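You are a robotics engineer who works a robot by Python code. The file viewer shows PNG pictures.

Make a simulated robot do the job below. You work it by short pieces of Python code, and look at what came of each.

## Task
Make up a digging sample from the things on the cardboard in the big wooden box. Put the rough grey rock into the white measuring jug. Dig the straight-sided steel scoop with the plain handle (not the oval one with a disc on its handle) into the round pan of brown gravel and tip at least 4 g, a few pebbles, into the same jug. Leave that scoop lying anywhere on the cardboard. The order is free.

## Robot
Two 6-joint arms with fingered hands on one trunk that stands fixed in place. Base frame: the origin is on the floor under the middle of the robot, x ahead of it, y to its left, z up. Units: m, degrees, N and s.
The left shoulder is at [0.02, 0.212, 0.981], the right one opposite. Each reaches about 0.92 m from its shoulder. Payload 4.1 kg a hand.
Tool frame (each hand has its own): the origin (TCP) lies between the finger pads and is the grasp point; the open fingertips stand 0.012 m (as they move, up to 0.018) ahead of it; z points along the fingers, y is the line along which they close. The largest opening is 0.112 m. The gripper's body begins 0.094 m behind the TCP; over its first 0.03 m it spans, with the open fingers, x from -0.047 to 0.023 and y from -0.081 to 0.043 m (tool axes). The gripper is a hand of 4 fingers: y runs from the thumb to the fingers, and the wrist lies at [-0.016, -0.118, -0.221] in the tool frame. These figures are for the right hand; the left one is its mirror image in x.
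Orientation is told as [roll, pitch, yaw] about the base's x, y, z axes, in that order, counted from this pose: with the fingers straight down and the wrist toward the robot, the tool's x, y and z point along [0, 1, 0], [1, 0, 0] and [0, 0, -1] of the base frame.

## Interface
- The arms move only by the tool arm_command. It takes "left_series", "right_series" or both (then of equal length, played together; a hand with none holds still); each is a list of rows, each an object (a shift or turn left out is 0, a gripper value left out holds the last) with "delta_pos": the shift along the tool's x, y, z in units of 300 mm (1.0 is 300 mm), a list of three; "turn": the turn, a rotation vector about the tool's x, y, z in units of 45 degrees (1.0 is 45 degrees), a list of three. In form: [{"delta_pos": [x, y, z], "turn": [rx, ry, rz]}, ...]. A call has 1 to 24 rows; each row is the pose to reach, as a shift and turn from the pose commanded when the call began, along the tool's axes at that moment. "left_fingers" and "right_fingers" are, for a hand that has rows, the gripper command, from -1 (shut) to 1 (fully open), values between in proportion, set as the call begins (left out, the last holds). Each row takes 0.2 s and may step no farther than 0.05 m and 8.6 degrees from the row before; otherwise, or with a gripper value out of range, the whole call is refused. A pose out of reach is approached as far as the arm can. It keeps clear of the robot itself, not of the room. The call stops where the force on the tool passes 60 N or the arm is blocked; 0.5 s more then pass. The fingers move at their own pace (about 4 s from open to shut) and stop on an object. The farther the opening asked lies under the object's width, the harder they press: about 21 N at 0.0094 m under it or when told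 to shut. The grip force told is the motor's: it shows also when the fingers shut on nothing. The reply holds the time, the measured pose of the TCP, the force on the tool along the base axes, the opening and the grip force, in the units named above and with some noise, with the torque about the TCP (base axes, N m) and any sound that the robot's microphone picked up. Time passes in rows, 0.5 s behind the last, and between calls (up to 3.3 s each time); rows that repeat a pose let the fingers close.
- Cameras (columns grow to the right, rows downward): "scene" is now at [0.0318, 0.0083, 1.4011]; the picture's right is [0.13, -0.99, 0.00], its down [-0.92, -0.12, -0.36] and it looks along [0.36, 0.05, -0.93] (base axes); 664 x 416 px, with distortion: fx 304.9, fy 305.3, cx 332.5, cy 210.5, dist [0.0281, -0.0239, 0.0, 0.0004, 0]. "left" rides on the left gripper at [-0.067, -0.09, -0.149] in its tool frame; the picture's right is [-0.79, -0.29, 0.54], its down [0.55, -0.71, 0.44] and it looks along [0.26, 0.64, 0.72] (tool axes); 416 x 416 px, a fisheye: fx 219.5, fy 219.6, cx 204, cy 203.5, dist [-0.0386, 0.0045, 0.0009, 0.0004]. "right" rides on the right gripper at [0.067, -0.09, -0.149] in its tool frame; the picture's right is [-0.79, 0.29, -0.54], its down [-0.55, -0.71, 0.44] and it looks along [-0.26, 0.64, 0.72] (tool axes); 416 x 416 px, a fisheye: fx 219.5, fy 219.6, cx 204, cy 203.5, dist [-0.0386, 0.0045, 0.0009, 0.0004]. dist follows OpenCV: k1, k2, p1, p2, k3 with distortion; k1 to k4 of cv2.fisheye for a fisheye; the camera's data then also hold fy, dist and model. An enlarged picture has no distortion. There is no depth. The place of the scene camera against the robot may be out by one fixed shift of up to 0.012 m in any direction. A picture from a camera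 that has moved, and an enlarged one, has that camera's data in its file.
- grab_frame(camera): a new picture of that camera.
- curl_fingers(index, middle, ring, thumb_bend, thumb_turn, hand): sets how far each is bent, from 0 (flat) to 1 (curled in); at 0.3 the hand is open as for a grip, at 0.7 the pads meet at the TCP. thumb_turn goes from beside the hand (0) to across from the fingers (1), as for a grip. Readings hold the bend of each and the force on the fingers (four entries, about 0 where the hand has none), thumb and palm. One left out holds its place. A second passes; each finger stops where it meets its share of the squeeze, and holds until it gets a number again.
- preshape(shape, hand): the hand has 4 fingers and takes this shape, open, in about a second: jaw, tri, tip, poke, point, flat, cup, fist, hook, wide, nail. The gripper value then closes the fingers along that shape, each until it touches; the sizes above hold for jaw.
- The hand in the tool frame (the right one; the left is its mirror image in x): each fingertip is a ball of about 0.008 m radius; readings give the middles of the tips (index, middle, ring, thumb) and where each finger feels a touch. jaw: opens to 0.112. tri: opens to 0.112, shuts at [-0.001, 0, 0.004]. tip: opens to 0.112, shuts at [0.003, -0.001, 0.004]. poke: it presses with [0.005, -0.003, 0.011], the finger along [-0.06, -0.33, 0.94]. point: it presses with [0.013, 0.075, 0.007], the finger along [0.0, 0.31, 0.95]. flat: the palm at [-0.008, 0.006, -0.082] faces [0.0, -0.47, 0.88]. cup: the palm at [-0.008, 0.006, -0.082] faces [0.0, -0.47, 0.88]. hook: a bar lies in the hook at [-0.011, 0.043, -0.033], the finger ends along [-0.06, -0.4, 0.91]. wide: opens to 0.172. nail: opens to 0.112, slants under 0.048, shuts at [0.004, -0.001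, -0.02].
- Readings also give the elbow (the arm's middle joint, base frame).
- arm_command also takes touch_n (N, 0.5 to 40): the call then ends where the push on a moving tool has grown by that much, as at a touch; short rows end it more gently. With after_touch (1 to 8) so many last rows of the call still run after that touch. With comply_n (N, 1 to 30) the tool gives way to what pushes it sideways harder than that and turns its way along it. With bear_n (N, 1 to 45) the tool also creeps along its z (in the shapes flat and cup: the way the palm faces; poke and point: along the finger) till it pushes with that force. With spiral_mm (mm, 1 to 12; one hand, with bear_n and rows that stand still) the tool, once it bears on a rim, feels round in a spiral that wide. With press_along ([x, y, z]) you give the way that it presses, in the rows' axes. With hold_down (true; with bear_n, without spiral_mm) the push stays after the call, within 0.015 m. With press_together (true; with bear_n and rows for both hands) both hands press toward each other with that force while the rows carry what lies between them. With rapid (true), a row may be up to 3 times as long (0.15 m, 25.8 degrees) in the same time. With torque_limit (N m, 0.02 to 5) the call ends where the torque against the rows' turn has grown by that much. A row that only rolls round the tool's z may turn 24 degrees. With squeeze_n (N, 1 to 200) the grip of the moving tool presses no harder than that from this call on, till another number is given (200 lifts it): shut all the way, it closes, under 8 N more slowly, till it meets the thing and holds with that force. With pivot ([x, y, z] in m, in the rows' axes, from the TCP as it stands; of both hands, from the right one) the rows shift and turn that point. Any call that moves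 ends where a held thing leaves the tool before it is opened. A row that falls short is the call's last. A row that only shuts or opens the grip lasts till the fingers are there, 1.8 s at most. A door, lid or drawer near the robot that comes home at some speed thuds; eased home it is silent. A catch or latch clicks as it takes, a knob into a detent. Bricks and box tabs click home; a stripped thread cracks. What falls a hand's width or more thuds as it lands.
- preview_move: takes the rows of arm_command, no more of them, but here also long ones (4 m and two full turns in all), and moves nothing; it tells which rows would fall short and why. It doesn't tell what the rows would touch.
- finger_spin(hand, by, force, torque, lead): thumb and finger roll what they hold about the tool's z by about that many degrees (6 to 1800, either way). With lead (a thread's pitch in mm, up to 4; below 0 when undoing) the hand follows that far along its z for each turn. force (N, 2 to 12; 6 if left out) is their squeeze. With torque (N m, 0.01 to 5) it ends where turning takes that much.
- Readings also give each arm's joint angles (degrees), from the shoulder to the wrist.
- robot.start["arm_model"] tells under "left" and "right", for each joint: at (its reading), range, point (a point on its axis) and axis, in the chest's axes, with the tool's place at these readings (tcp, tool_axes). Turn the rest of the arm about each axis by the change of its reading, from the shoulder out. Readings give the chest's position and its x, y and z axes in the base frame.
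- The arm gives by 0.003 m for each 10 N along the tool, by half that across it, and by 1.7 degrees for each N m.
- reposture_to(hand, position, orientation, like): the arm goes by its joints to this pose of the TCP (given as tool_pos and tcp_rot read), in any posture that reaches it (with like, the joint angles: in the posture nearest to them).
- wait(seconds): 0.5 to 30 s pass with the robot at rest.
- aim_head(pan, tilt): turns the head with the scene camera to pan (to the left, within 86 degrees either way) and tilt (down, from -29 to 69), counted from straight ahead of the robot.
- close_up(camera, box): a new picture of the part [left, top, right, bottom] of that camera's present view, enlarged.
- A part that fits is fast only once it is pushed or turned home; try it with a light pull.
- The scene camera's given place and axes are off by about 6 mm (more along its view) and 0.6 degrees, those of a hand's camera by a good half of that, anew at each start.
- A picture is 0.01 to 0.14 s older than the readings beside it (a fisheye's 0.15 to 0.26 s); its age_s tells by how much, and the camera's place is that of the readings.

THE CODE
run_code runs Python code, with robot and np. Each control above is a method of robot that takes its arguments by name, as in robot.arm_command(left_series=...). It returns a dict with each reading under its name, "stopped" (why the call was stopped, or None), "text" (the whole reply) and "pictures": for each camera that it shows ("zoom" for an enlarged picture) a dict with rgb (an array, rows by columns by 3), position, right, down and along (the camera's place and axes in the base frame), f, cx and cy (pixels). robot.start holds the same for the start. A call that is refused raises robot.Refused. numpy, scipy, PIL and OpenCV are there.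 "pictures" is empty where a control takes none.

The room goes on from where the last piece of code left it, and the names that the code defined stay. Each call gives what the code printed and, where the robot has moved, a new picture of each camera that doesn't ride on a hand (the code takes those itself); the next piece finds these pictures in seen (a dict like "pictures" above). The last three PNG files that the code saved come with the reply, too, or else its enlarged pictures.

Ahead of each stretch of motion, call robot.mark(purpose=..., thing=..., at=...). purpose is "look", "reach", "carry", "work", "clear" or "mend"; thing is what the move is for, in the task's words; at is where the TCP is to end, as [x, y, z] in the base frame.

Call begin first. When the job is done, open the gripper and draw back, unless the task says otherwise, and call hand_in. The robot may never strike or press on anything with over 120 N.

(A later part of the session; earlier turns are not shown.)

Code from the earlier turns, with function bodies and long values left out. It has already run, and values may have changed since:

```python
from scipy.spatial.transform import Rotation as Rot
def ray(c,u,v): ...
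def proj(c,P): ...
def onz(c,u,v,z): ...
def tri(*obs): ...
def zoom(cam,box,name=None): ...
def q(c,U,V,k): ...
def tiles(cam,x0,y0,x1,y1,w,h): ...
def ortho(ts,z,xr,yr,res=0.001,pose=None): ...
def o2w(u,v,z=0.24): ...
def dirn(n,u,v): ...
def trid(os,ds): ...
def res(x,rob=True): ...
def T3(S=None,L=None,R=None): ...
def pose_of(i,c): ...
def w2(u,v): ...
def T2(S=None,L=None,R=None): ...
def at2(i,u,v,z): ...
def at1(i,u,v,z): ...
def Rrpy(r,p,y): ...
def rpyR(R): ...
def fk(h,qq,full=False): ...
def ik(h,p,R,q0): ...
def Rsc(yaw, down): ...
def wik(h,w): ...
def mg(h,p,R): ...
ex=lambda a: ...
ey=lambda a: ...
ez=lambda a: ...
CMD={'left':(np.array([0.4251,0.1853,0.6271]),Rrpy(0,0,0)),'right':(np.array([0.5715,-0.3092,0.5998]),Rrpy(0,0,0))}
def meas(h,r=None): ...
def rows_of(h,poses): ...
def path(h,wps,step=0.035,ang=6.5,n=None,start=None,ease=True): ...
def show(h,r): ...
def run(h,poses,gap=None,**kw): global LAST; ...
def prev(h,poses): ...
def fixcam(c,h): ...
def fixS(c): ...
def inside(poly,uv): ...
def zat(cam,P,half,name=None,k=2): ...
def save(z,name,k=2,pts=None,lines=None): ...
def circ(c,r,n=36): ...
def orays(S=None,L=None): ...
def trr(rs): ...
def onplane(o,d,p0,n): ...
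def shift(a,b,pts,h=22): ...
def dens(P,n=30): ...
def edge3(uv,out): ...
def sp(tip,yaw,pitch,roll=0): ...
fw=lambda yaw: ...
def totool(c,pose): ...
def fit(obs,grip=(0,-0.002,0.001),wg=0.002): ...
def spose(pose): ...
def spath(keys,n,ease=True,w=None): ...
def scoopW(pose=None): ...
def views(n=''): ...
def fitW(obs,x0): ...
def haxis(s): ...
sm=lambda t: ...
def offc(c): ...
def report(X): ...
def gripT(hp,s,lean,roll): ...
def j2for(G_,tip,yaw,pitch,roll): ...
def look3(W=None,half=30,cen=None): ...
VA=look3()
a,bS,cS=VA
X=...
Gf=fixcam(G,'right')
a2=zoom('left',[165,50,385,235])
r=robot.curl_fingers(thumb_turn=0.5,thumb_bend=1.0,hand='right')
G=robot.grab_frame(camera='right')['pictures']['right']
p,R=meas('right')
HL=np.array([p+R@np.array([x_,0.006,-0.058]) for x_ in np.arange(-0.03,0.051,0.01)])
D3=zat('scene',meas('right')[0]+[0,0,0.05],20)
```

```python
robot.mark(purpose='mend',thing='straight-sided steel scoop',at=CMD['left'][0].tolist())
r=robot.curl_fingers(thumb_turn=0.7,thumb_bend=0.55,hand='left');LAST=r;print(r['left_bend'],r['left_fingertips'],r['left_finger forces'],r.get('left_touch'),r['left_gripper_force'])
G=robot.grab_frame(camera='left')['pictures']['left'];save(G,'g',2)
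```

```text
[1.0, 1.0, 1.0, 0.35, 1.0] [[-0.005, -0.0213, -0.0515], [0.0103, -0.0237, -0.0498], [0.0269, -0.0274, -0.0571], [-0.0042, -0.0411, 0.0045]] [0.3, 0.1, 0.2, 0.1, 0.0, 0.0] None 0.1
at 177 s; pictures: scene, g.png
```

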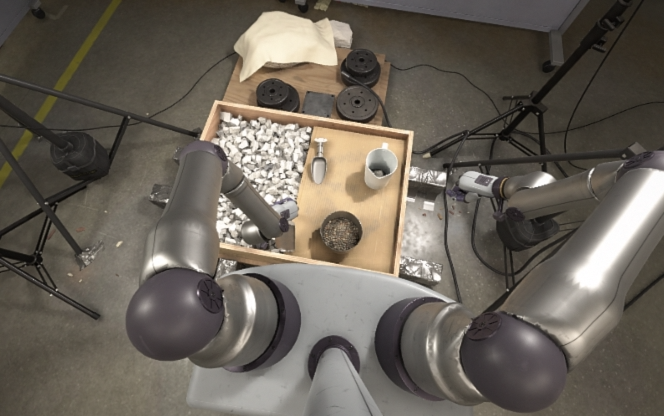

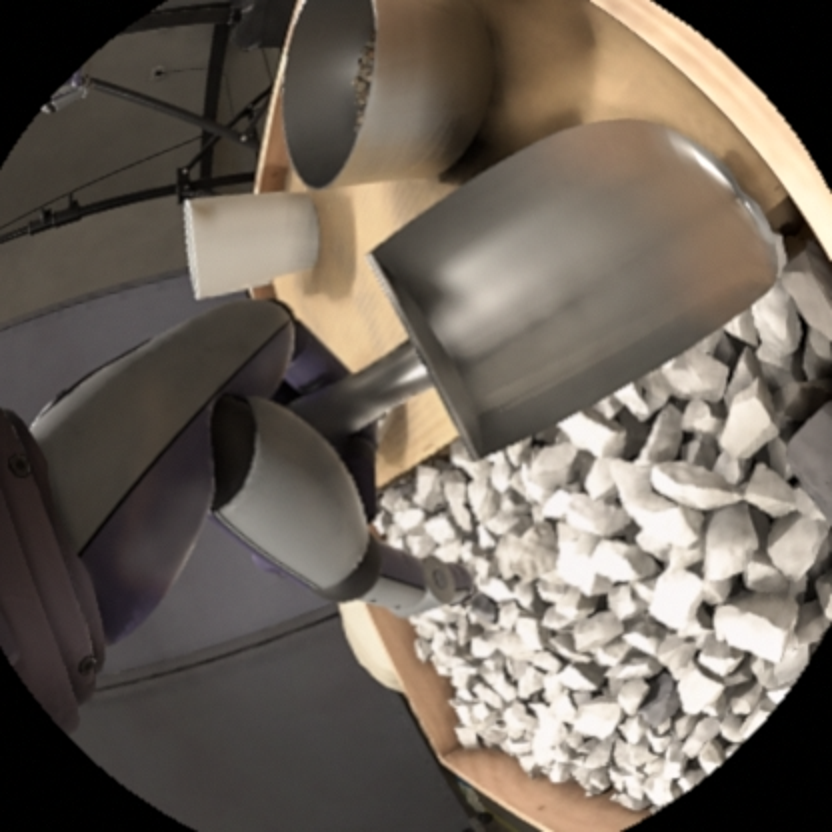

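```python
def th(**k):
    global LAST
    r=robot.curl_fingers(hand='left',**k);LAST=r;print(r['left_bend'],r['left_fingertips'],'\n F',r['left_finger forces'],r.get('left_touch'),r['left_gripper_force'],r['left_mean force'])
    G=robot.grab_frame(camera='left')['pictures']['left'];save(G,'g',2)
th(thumb_turn=0.42,thumb_bend=0.58)
```

```text
[1.0, 1.0, 1.0, 0.35, 0.58] [[-0.0052, -0.0219, -0.0509], [0.0103, -0.0237, -0.0498], [0.0269, -0.0274, -0.0571], [-0.0651, -0.028, -0.0126]] 
 F [0.0, 0.0, 0.4, 0.0, 0.8, 0.0] [None, None, [0.0294, 0.0157, -0.0629], [-0.0469, -0.0338, -0.056]] 0.2 [0.16, -0.03, -0.06]
at 182 s; pictures: scene, g.png
```

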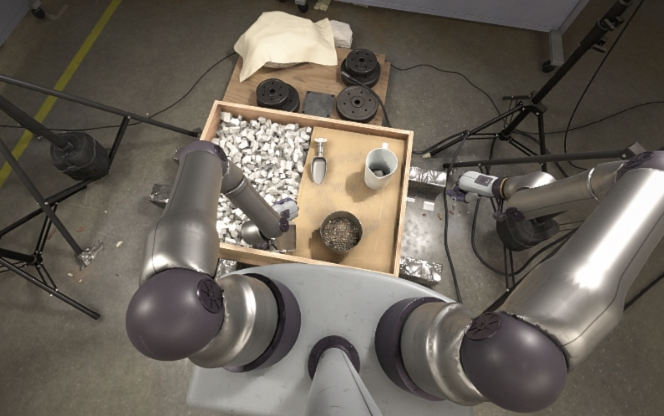

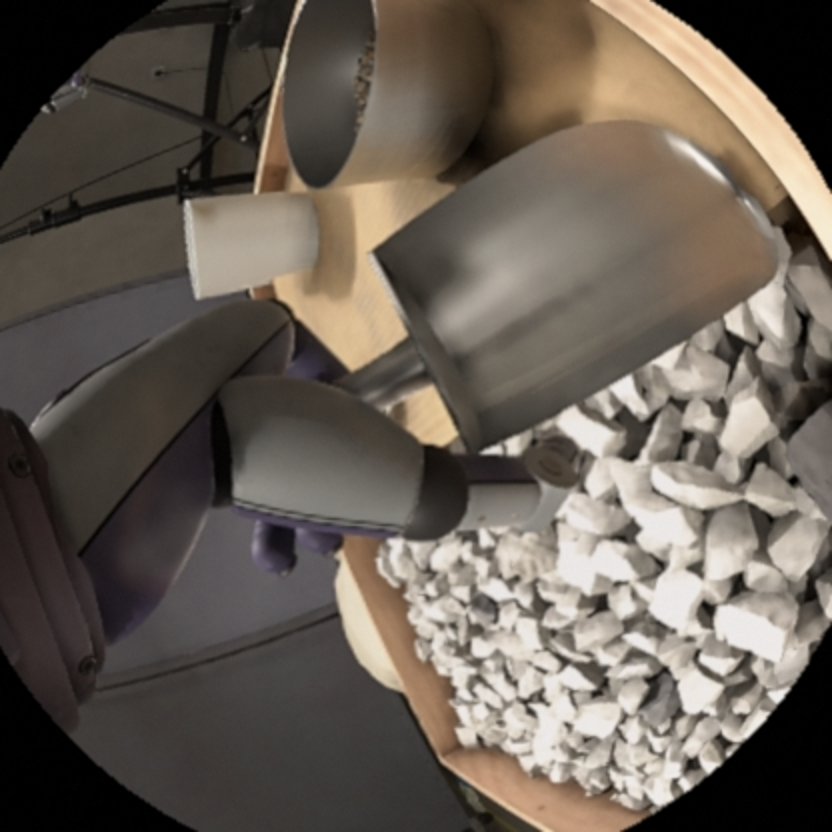

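```python
th(thumb_turn=0.64,thumb_bend=0.78)
```

```text
[1.0, 1.0, 1.0, 0.83, 0.7] [[-0.0064, -0.0212, -0.0502], [0.0103, -0.0237, -0.0498], [0.0269, -0.0274, -0.0571], [-0.0456, 0.0023, -0.0087]] 
 F [0.3, 0.0, 0.2, 0.0, 0.0, 0.1] None 0.1 [0.34, -0.11, -0.22]
at 187 s; pictures: scene, g.png
```

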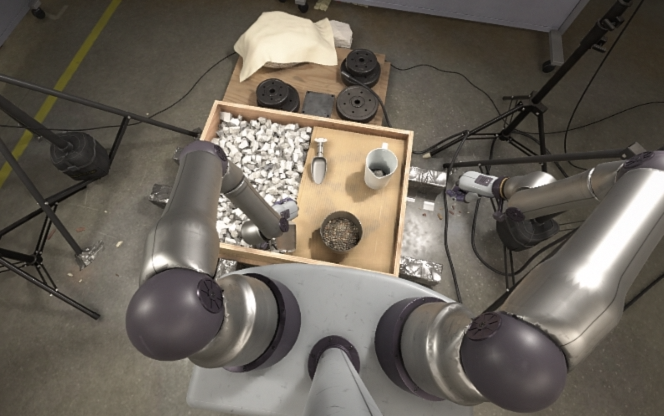

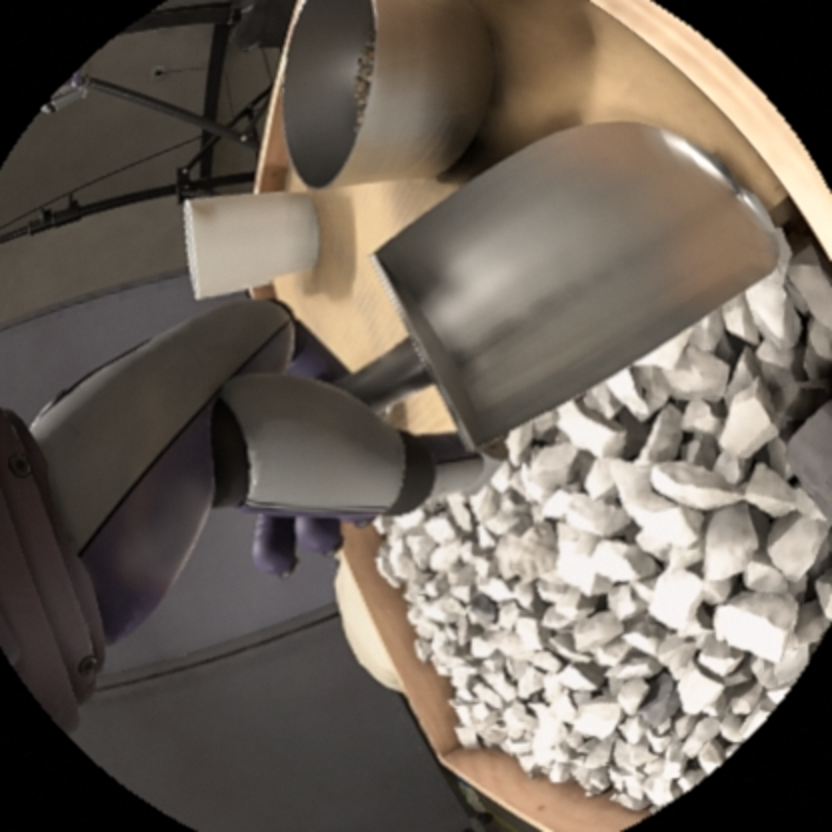

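```python
th(thumb_turn=0.8,thumb_bend=1.0)
```

```text
[0.99, 1.0, 1.0, 0.99, 0.8] [[-0.0064, -0.0202, -0.0497], [0.0103, -0.0237, -0.0498], [0.0269, -0.0274, -0.0571], [-0.0257, 0.0312, -0.027]] 
 F [0.0, 0.0, 0.3, 0.0, 0.1, 0.0] None 0.2 [0.37, 0.1, -0.15]
at 192 s; pictures: scene, g.png
```

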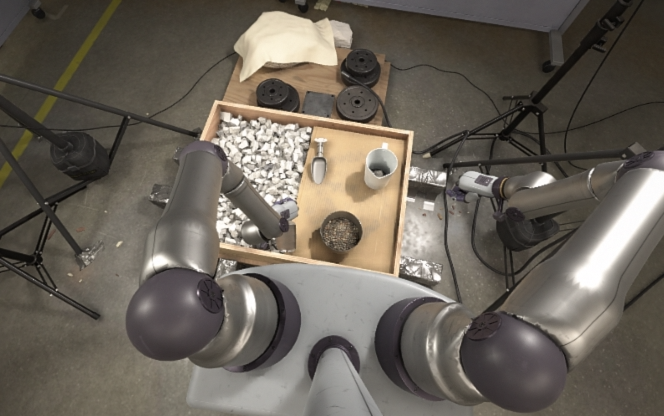

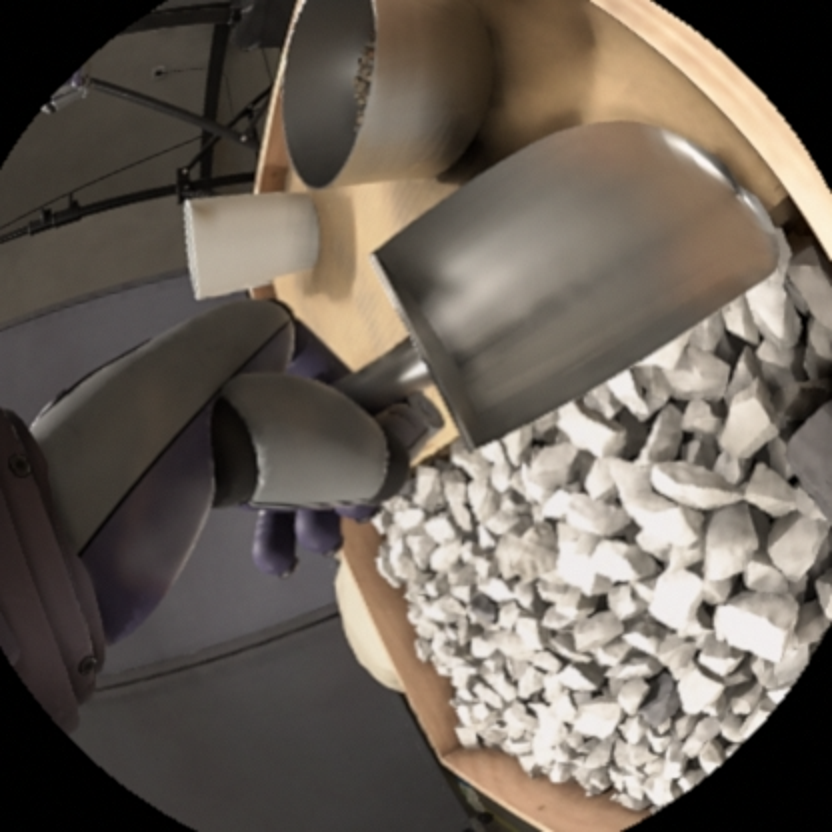

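```python
th(thumb_turn=0.15)
VA=look3()
```

```text
[0.99, 1.0, 0.98, 1.0, 0.78] [[-0.0064, -0.0202, -0.0497], [0.0103, -0.0237, -0.0498], [0.0269, -0.0263, -0.0522], [-0.0269, 0.0357, -0.0366]] 
 F [0.0, 0.1, 0.3, 0.0, 0.1, 0.1] None 0.2 [0.24, 0.11, -0.13]
at 198 s; pictures: scene, vl.png, vr.png, vs.png
```

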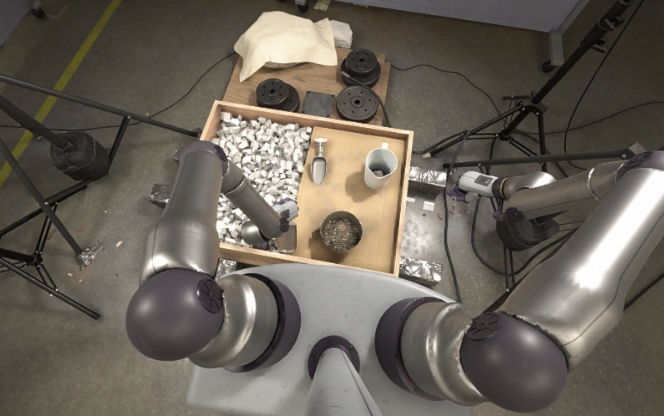

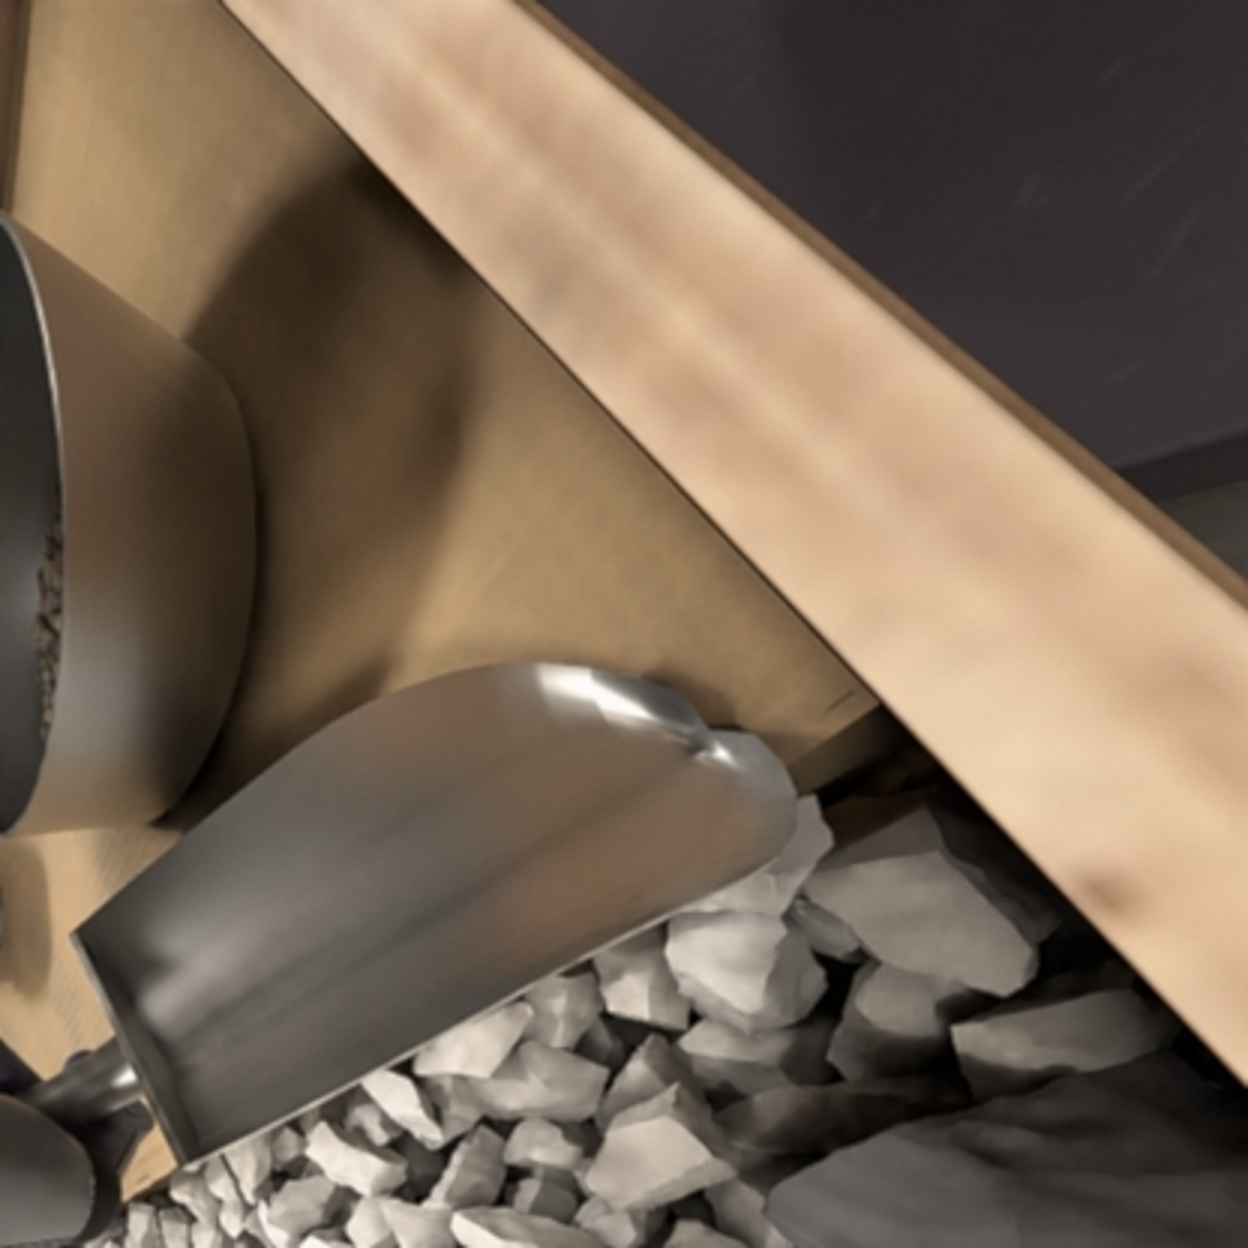

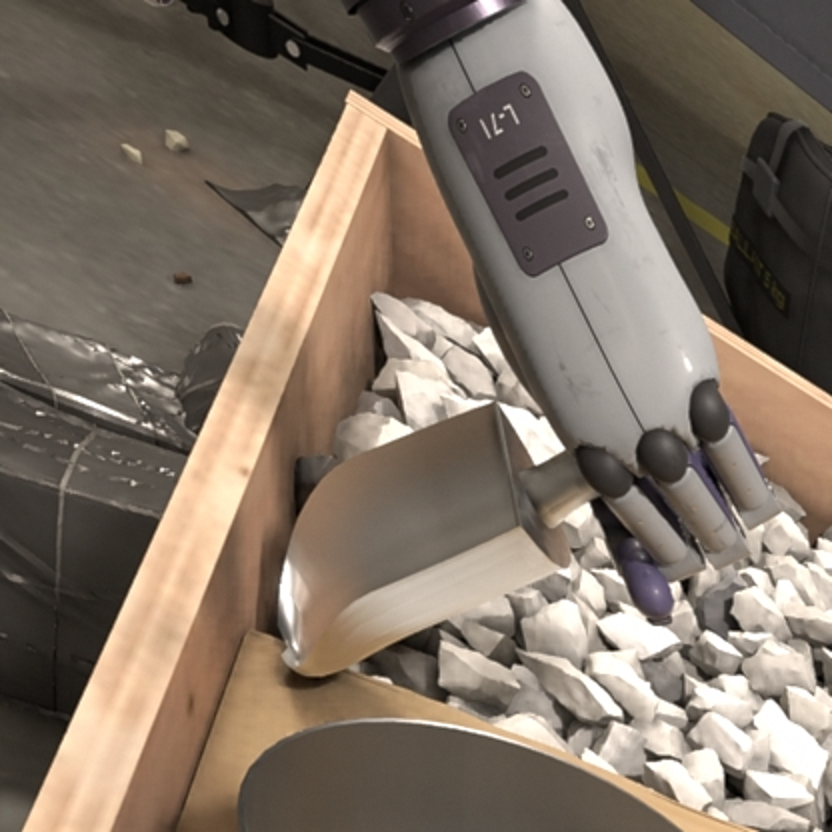

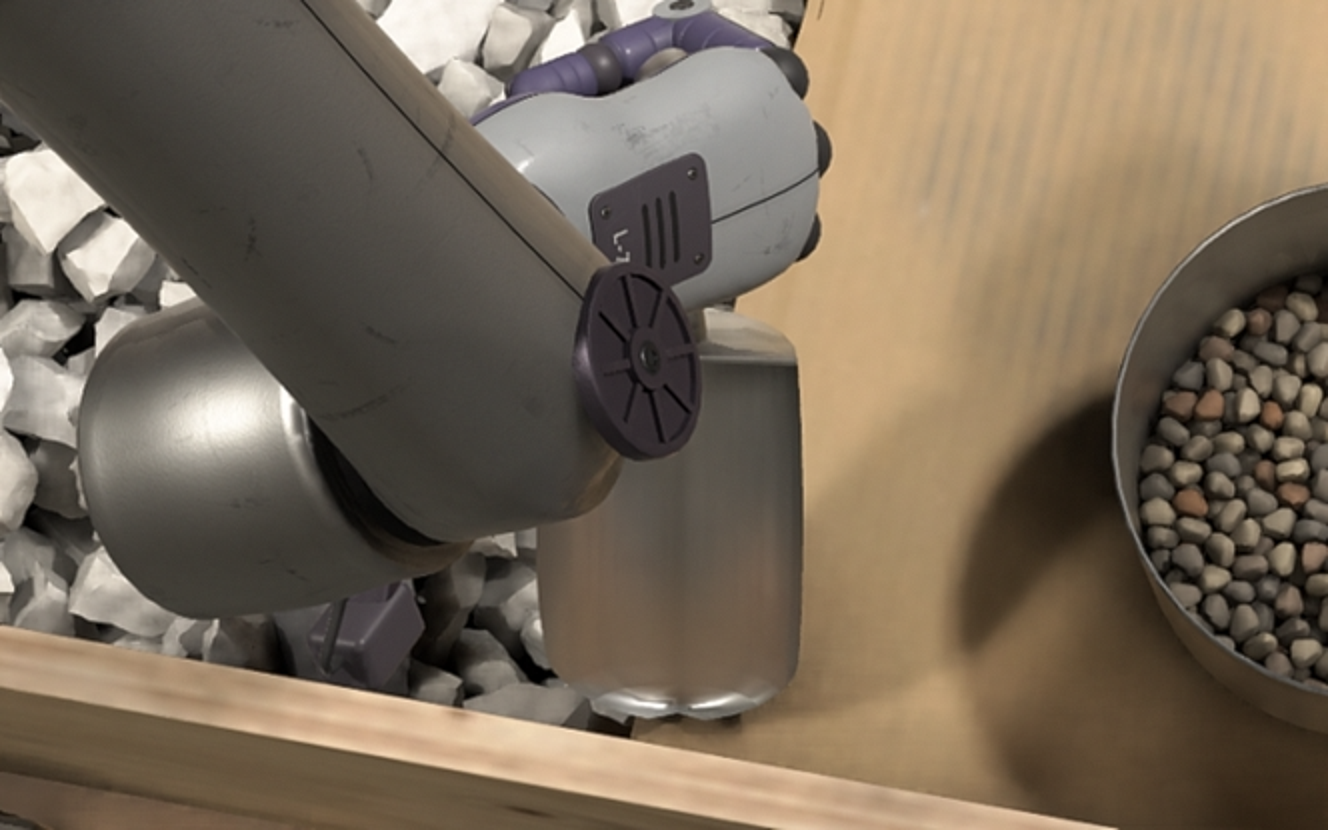

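```python
a,bS,cS=VA
X=fitW([('BL',ray(*q(a,186,1168,3)),.001),('BR',ray(*q(a,71,934,3)),.001),('tip',ray(*q(a,712,728,3)),.002),('BR',ray(*q(bS,521,526,2)),.002),('BL',ray(*q(bS,498,402,2)),.002),('BR',ray(*q(cS,798,364,2)),.002),('tip',ray(*q(cS,678,716,2)),.002)],X);report(X)
th(thumb_turn=0.0,thumb_bend=0.89)
VA=look3()
```

```text
tip,yaw,pitch,roll [  0.2726   0.2097   0.2383 -85.9403  41.8457   7.3061] res [0.4904 0.5718 1.1195 0.2091 0.5567 1.0702 0.702 ]
BL [0.3423 0.2454 0.3533] tool [-0.0494 -0.0314 -0.0631]
BR [0.3534 0.1766 0.3472] tool [-0.0534  0.0361 -0.0809]
tip [0.2726 0.2097 0.2383] tool [-0.1831  0.0015 -0.0426]
grip [0.3747 0.2147 0.36  ] tool [-0.0253  0.0066 -0.0608]
ball [0.4105 0.2171 0.3971] tool [ 0.0263  0.0091 -0.0631]
[[ 0.9971 -0.0645 -0.0393]
 [ 0.0723  0.9654  0.2505]
 [ 0.0217 -0.2526  0.9673]]
[0.99, 1.0, 1.0, 0.93, 0.75] [[-0.0061, -0.0214, -0.0496], [0.0103, -0.0237, -0.0498], [0.0272, -0.0268, -0.0557], [-0.0332, 0.0278, -0.0265]] 
 F [0.1, 0.0, 0.3, 0.0, 0.0, 0.0] None 0.4 [0.31, 0.11, -0.29]
at 205 s; pictures: scene, vl.png, vr.png, vs.png
```

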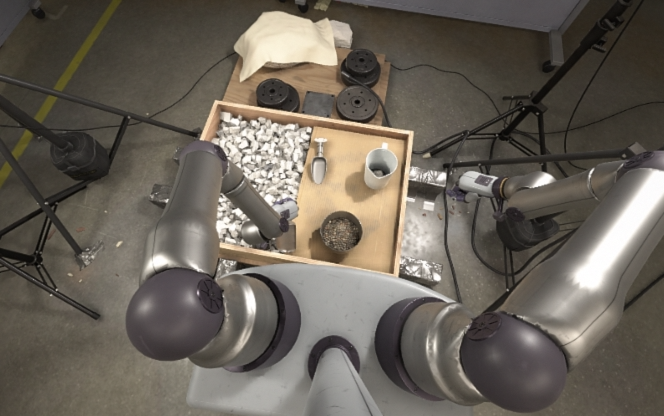

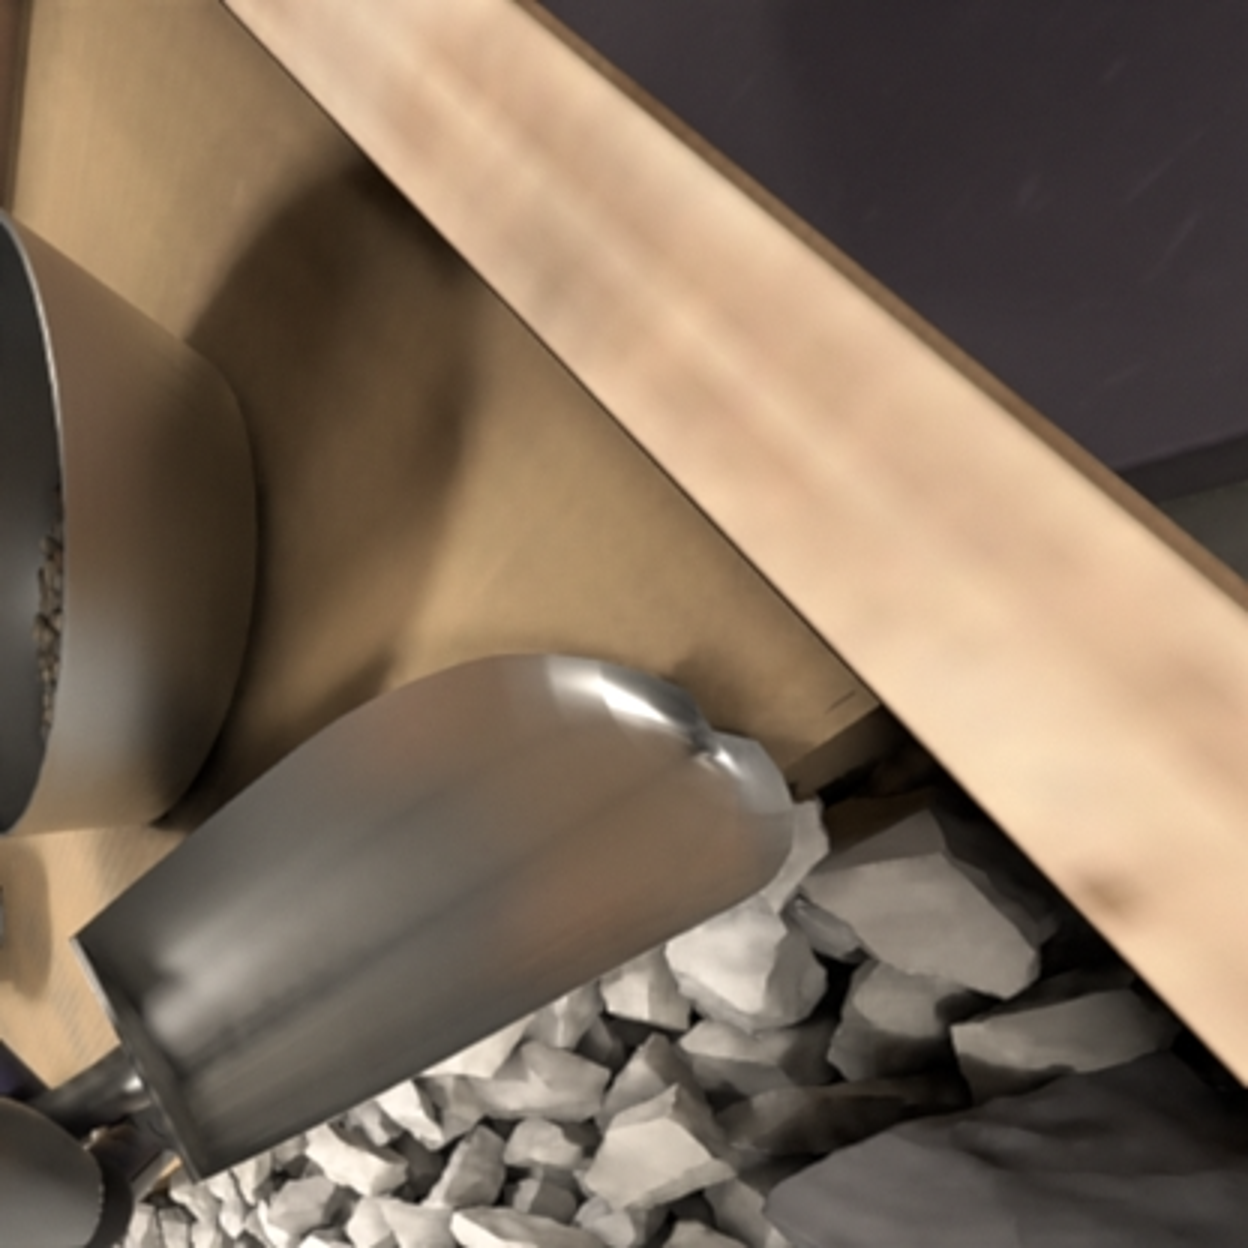

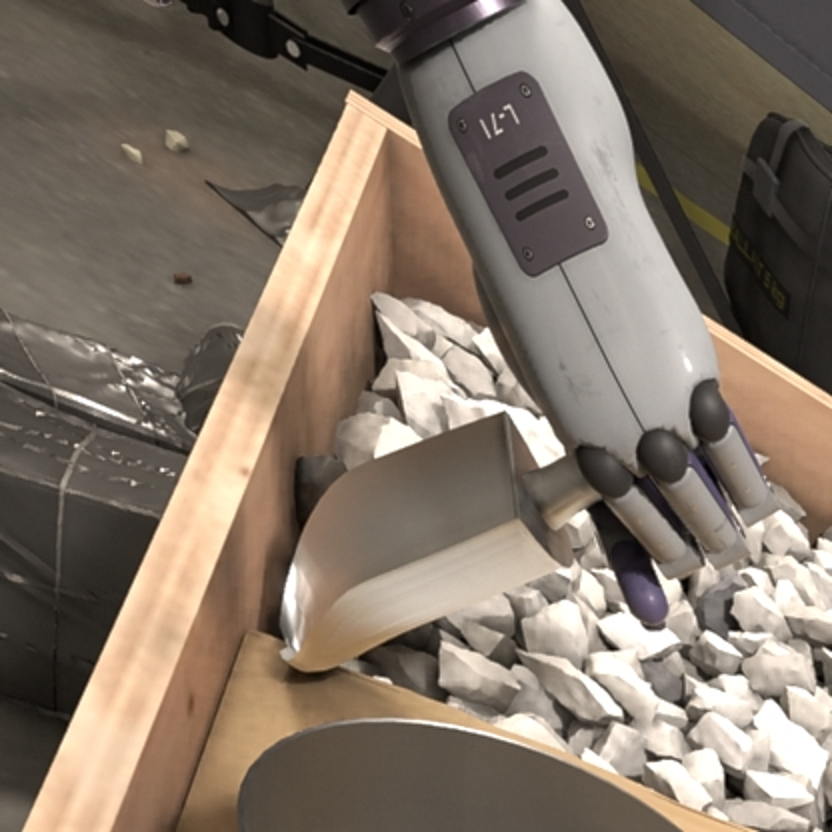

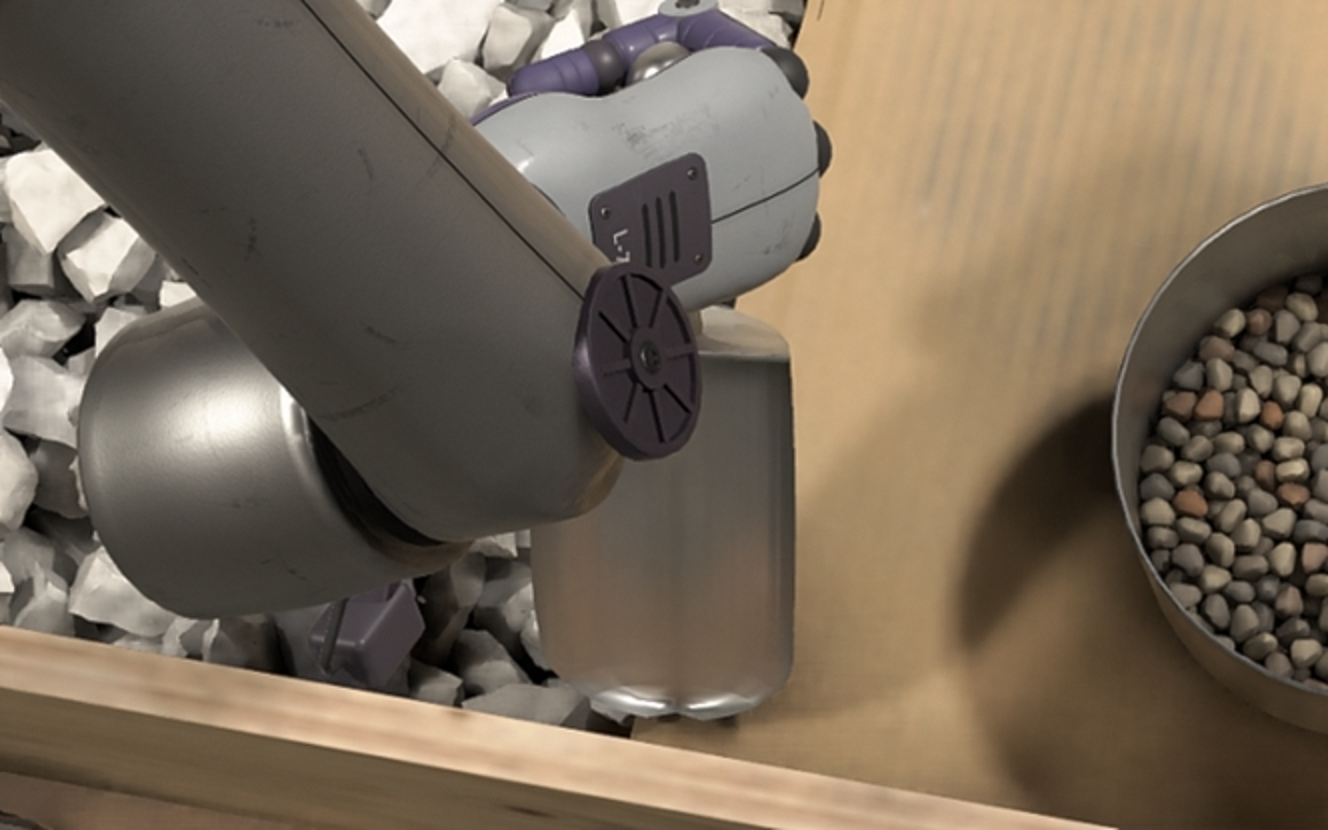

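```python
th(thumb_turn=0.5,thumb_bend=1.0)
pN,RN=CMD['left'];NK=np.array([-0.015,0.007,-0.06]);c0=pN+RN@NK
ax=np.array([0.997,0.05,-0.045]);ax/=np.linalg.norm(ax)
ps=[];qq=LAST['left_joint angles']
for t_ in np.arange(1,13)/12:
    R=RN@Rot.from_rotvec(ax*np.radians(-28*sm(t_/0.75))).as_matrix()@ey(-8*sm((t_-0.5)/0.5))
    ps.append((c0-R@NK-RN@ax*0.004*sm(t_/0.75),R));qq,e=ik('left',*ps[-1],qq)
print(qq,e);pv=prev('left',ps);print(pv)
print('cam',ps[-1][0]+ps[-1][1]@np.array([-0.067,-0.09,-0.149]))
if pv.startswith('every'):
    robot.mark(purpose='mend',thing='straight-sided steel scoop',at=ps[-1][0].tolist())
    r=run('left',ps);VA=look3()
```

```text
[0.99, 1.0, 1.0, 1.0, 0.78] [[-0.0062, -0.0198, -0.0493], [0.0103, -0.0237, -0.0498], [0.0272, -0.0281, -0.0567], [-0.0266, 0.0375, -0.0359]] 
 F [0.0, 0.0, 0.6, 0.0, 0.1, 0.1] [None, None, [0.0292, 0.0173, -0.0678], None] 0.3 [0.32, -0.05, -0.17]
[ 43.5 101.6   0.   86.  -75.3 -40.2 -75.4] 0.0
every row is in reach
left fingertips at the last pose, as now bent (base frame): [[0.393, 0.242, 0.357], [0.406, 0.248, 0.367], [0.415, 0.252, 0.382], [0.384, 0.183, 0.342]]
cam [0.284  0.3147 0.3973]
t 212.8 stopped None
   left_tool_pos [0.4271, 0.2205, 0.3236]
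   left_tcp_rot [35.3, -5.9, -88.6]
   left_force [-0.1, -0.1, -0.4]
   left_wrist_torque [0.05, -0.04, -0.04]
   left_finger_gap 0.0475
   left_gripper_force 0.4
   left_shape fingers
   left_bend [0.99, 1.0, 1.0, 1.0, 0.78]
   left_finger forces [0.0, 0.0, 0.2, 0.0, 0.0, 0.0]
   left_fingertips [[-0.0062, -0.0198, -0.0493], [0.0103, -0.0237, -0.0498], [0.027, -0.0266, -0.0568], [-0.0265, 0.0365, -0.039]]
   left_joint angles [43.7, 101.8, 0.0, 85.9, -75.4, -40.5, -75.8]
   left joints allow a turn about the tool's z of [60.0, -80.0]
  | left joints allow a turn about the tool's z of: [60.0, -80.0]
at 214 s; pictures: scene, vl.png, vr.png, vs.png
```

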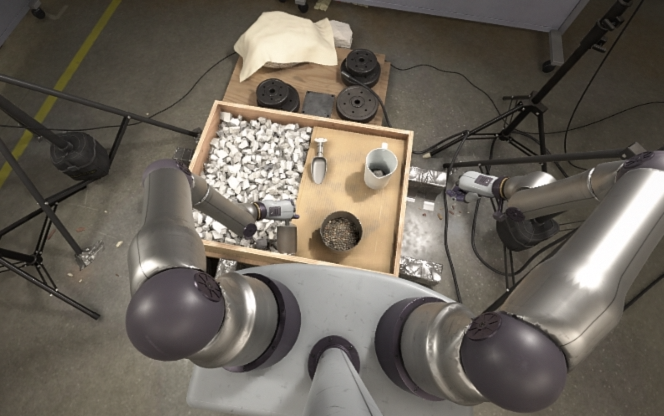

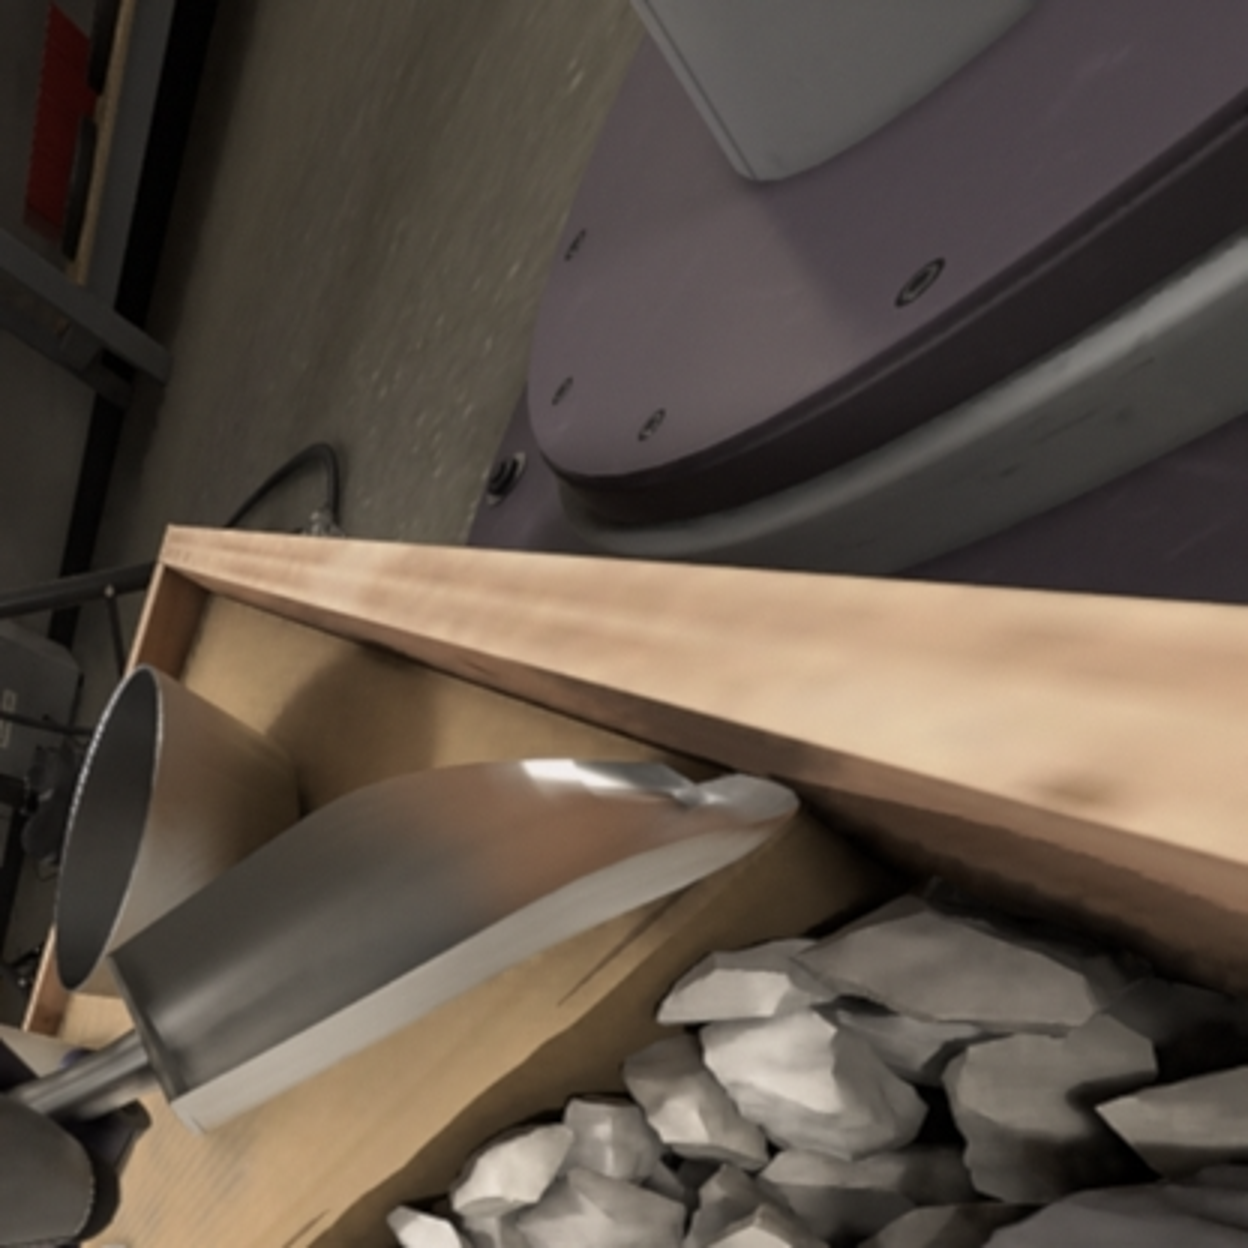

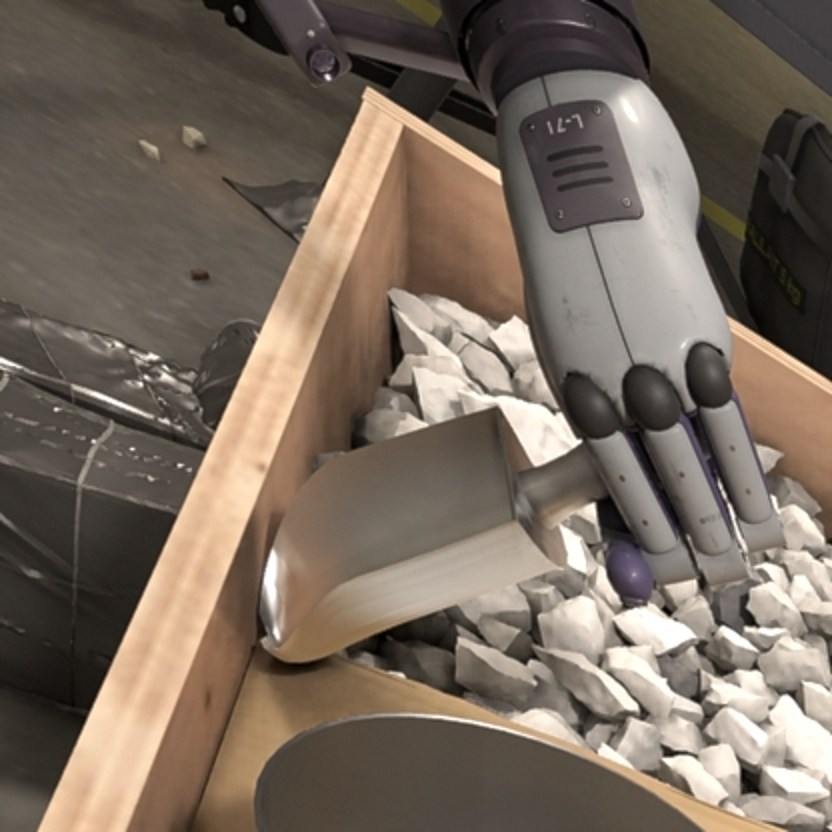

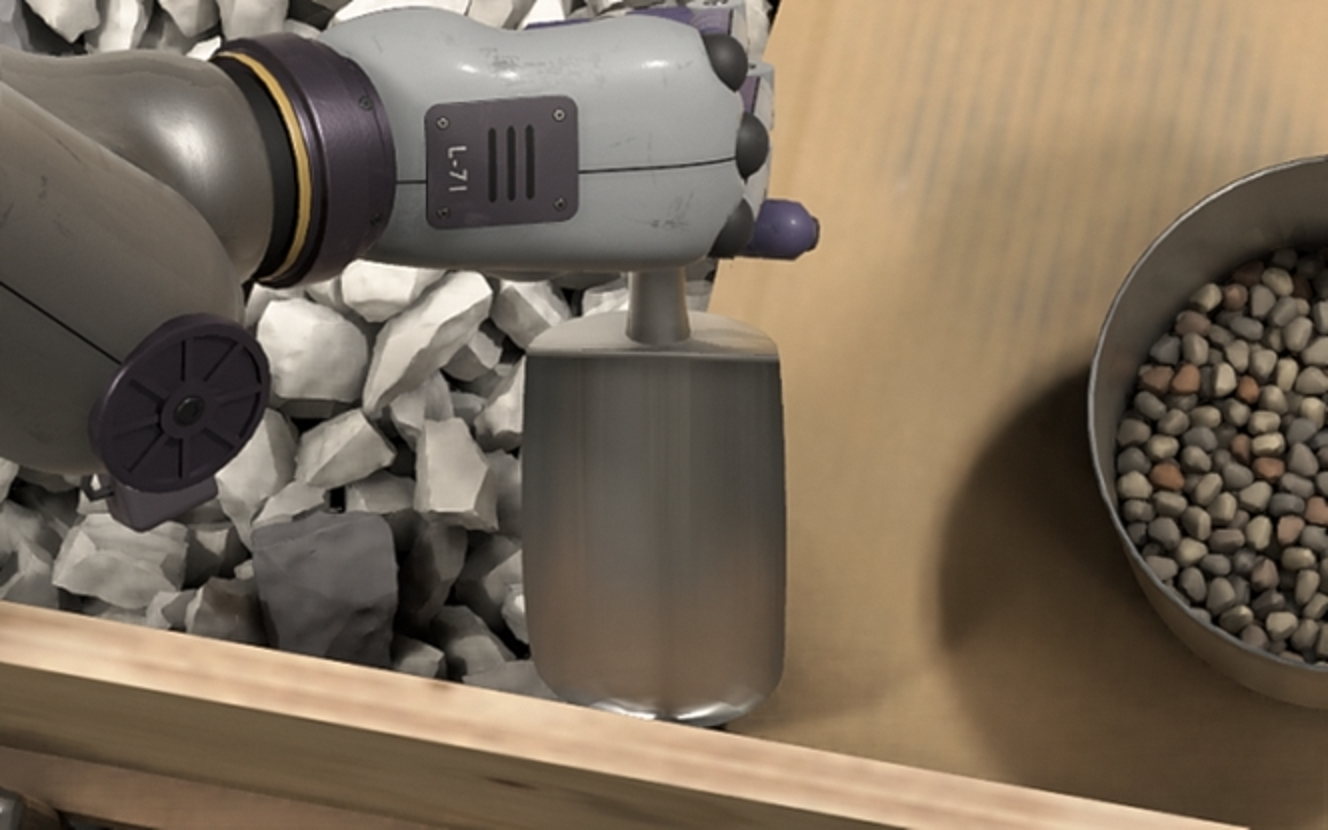

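```python
a,bS,cS=VA
X=fitW([('BL',ray(*q(a,170,1104,3)),.001),('BR',ray(*q(a,108,954,3)),.001),('tip',ray(*q(a,698,783,3)),.002),('BR',ray(*q(bS,517,519,2)),.002),('BL',ray(*q(bS,497,406,2)),.002),('BR',ray(*q(cS,779,360,2)),.002),('BL',ray(*q(cS,525,353,2)),.002)],X);report(X)
```

```text
tip,yaw,pitch,roll [  0.2609   0.205    0.2388 -85.1278  38.4891   2.2676] res [0.7624 0.8771 1.0084 0.2923 0.4597 0.3136 0.4218]
BL [0.3382 0.2455 0.3472] tool [-0.0569 -0.0246 -0.0724]
BR [0.3461 0.1761 0.3454] tool [-0.0569  0.0444 -0.0616]
tip [0.2609 0.205  0.2388] tool [-0.1854  0.0027 -0.0264]
grip [0.3696 0.214  0.3544] tool [-0.0296  0.0082 -0.0578]
ball [0.4075 0.2174 0.3893] tool [ 0.0216  0.0093 -0.0645]
[[ 0.9982 -0.0075  0.0597]
 [ 0.0168  0.9874 -0.1571]
 [-0.0577  0.1579  0.9858]]
at 214 s; pictures: none, as the robot has not moved
```

```python
pN,RN=CMD['left'];c0=pN+RN@NK
axw=RN@np.array([0.9915,0.02,-0.13])
ps=[]
for t_ in np.arange(1,6)/5:
    R=RN@ey(-3*t_);ps.append((c0-R@NK-axw*0.013*t_,R))
robot.mark(purpose='mend',thing='straight-sided steel scoop',at=ps[-1][0].tolist())
r=run('left',ps,touch_n=3)
a0=fixcam(zoom('left',[165,50,385,235]),'left');save(a0,'v0',3)
pN,RN=CMD['left'];c0=pN+RN@NK
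ps=[]
for t_ in np.arange(1,11)/10:
    R=RN@ey(-6*sm(t_/0.5));ps.append((c0-R@NK+np.array([0.035,-0.035,0])*sm((t_-0.25)/0.75)+np.array([0.003,0,0.012])*sm(t_/0.5),R))
robot.mark(purpose='mend',thing='straight-sided steel scoop',at=ps[-1][0].tolist())
r=run('left',ps[:5]);VA=look3();PS2=ps
```

```text
resync; off by [ 0.0011 -0.0006 -0.0001]
t 216.4 stopped stopped in row 5 (left hand): the force on the tool changed by as much as was asked; the commanded pose now lies on the row's line, as far along as the tool got
   left_tool_pos [0.4162, 0.2187, 0.3119]
   left_tcp_rot [32.4, -5.6, -88.2]
   left_force [0.5, 0.1, -1.3]
   left_wrist_torque [-0.01, 0.0, -0.01]
   left_finger_gap 0.0466
   left_gripper_force 0.1
   left_shape fingers
   left_bend [0.99, 1.0, 1.0, 1.0, 0.79]
   left_finger forces [0.0, 0.0, 0.1, 0.0, 0.0, 0.3]
   left_fingertips [[-0.0062, -0.0209, -0.0486], [0.0103, -0.0237, -0.0498], [0.027, -0.0266, -0.0568], [-0.0246, 0.037, -0.0404]]
   left_joint angles [43.9, 102.5, 0.0, 85.0, -76.3, -38.1, -73.3]
   left joints allow a turn about the tool's z of [60.0, -80.0]
  | left joints allow a turn about the tool's z of: [60.0, -80.0]
  | stopped in row 5 (left hand): the force on the tool changed by as much as was asked; the commanded pose now lies on the row's line, as far along as the tool got
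t 218.1 stopped None
   left_tool_pos [0.4239, 0.2087, 0.3203]
   left_tcp_rot [26.7, -5.7, -88.4]
   left_force [-0.6, -0.3, -1.5]
   left_wrist_torque [0.03, -0.05, 0.01]
   left_finger_gap 0.0469
   left_gripper_force 0.2
   left_shape fingers
   left_bend [0.99, 1.0, 1.0, 1.0, 0.78]
   left_finger forces [0.0, 0.0, 0.1, 0.0, 0.0, 0.4]
   left_fingertips [[-0.0062, -0.0209, -0.0486], [0.0103, -0.0237, -0.0498], [0.027, -0.0266, -0.0568], [-0.0264, 0.0377, -0.0404]]
   left_joint angles [40.1, 100.6, 0.0, 85.7, -77.1, -34.1, -65.5]
   left joints allow a turn about the tool's z of [40.0, -100.0]
  | left joints allow a turn about the tool's z of: [40.0, -100.0]
at 220 s; pictures: scene, vl.png, vr.png, vs.png
```

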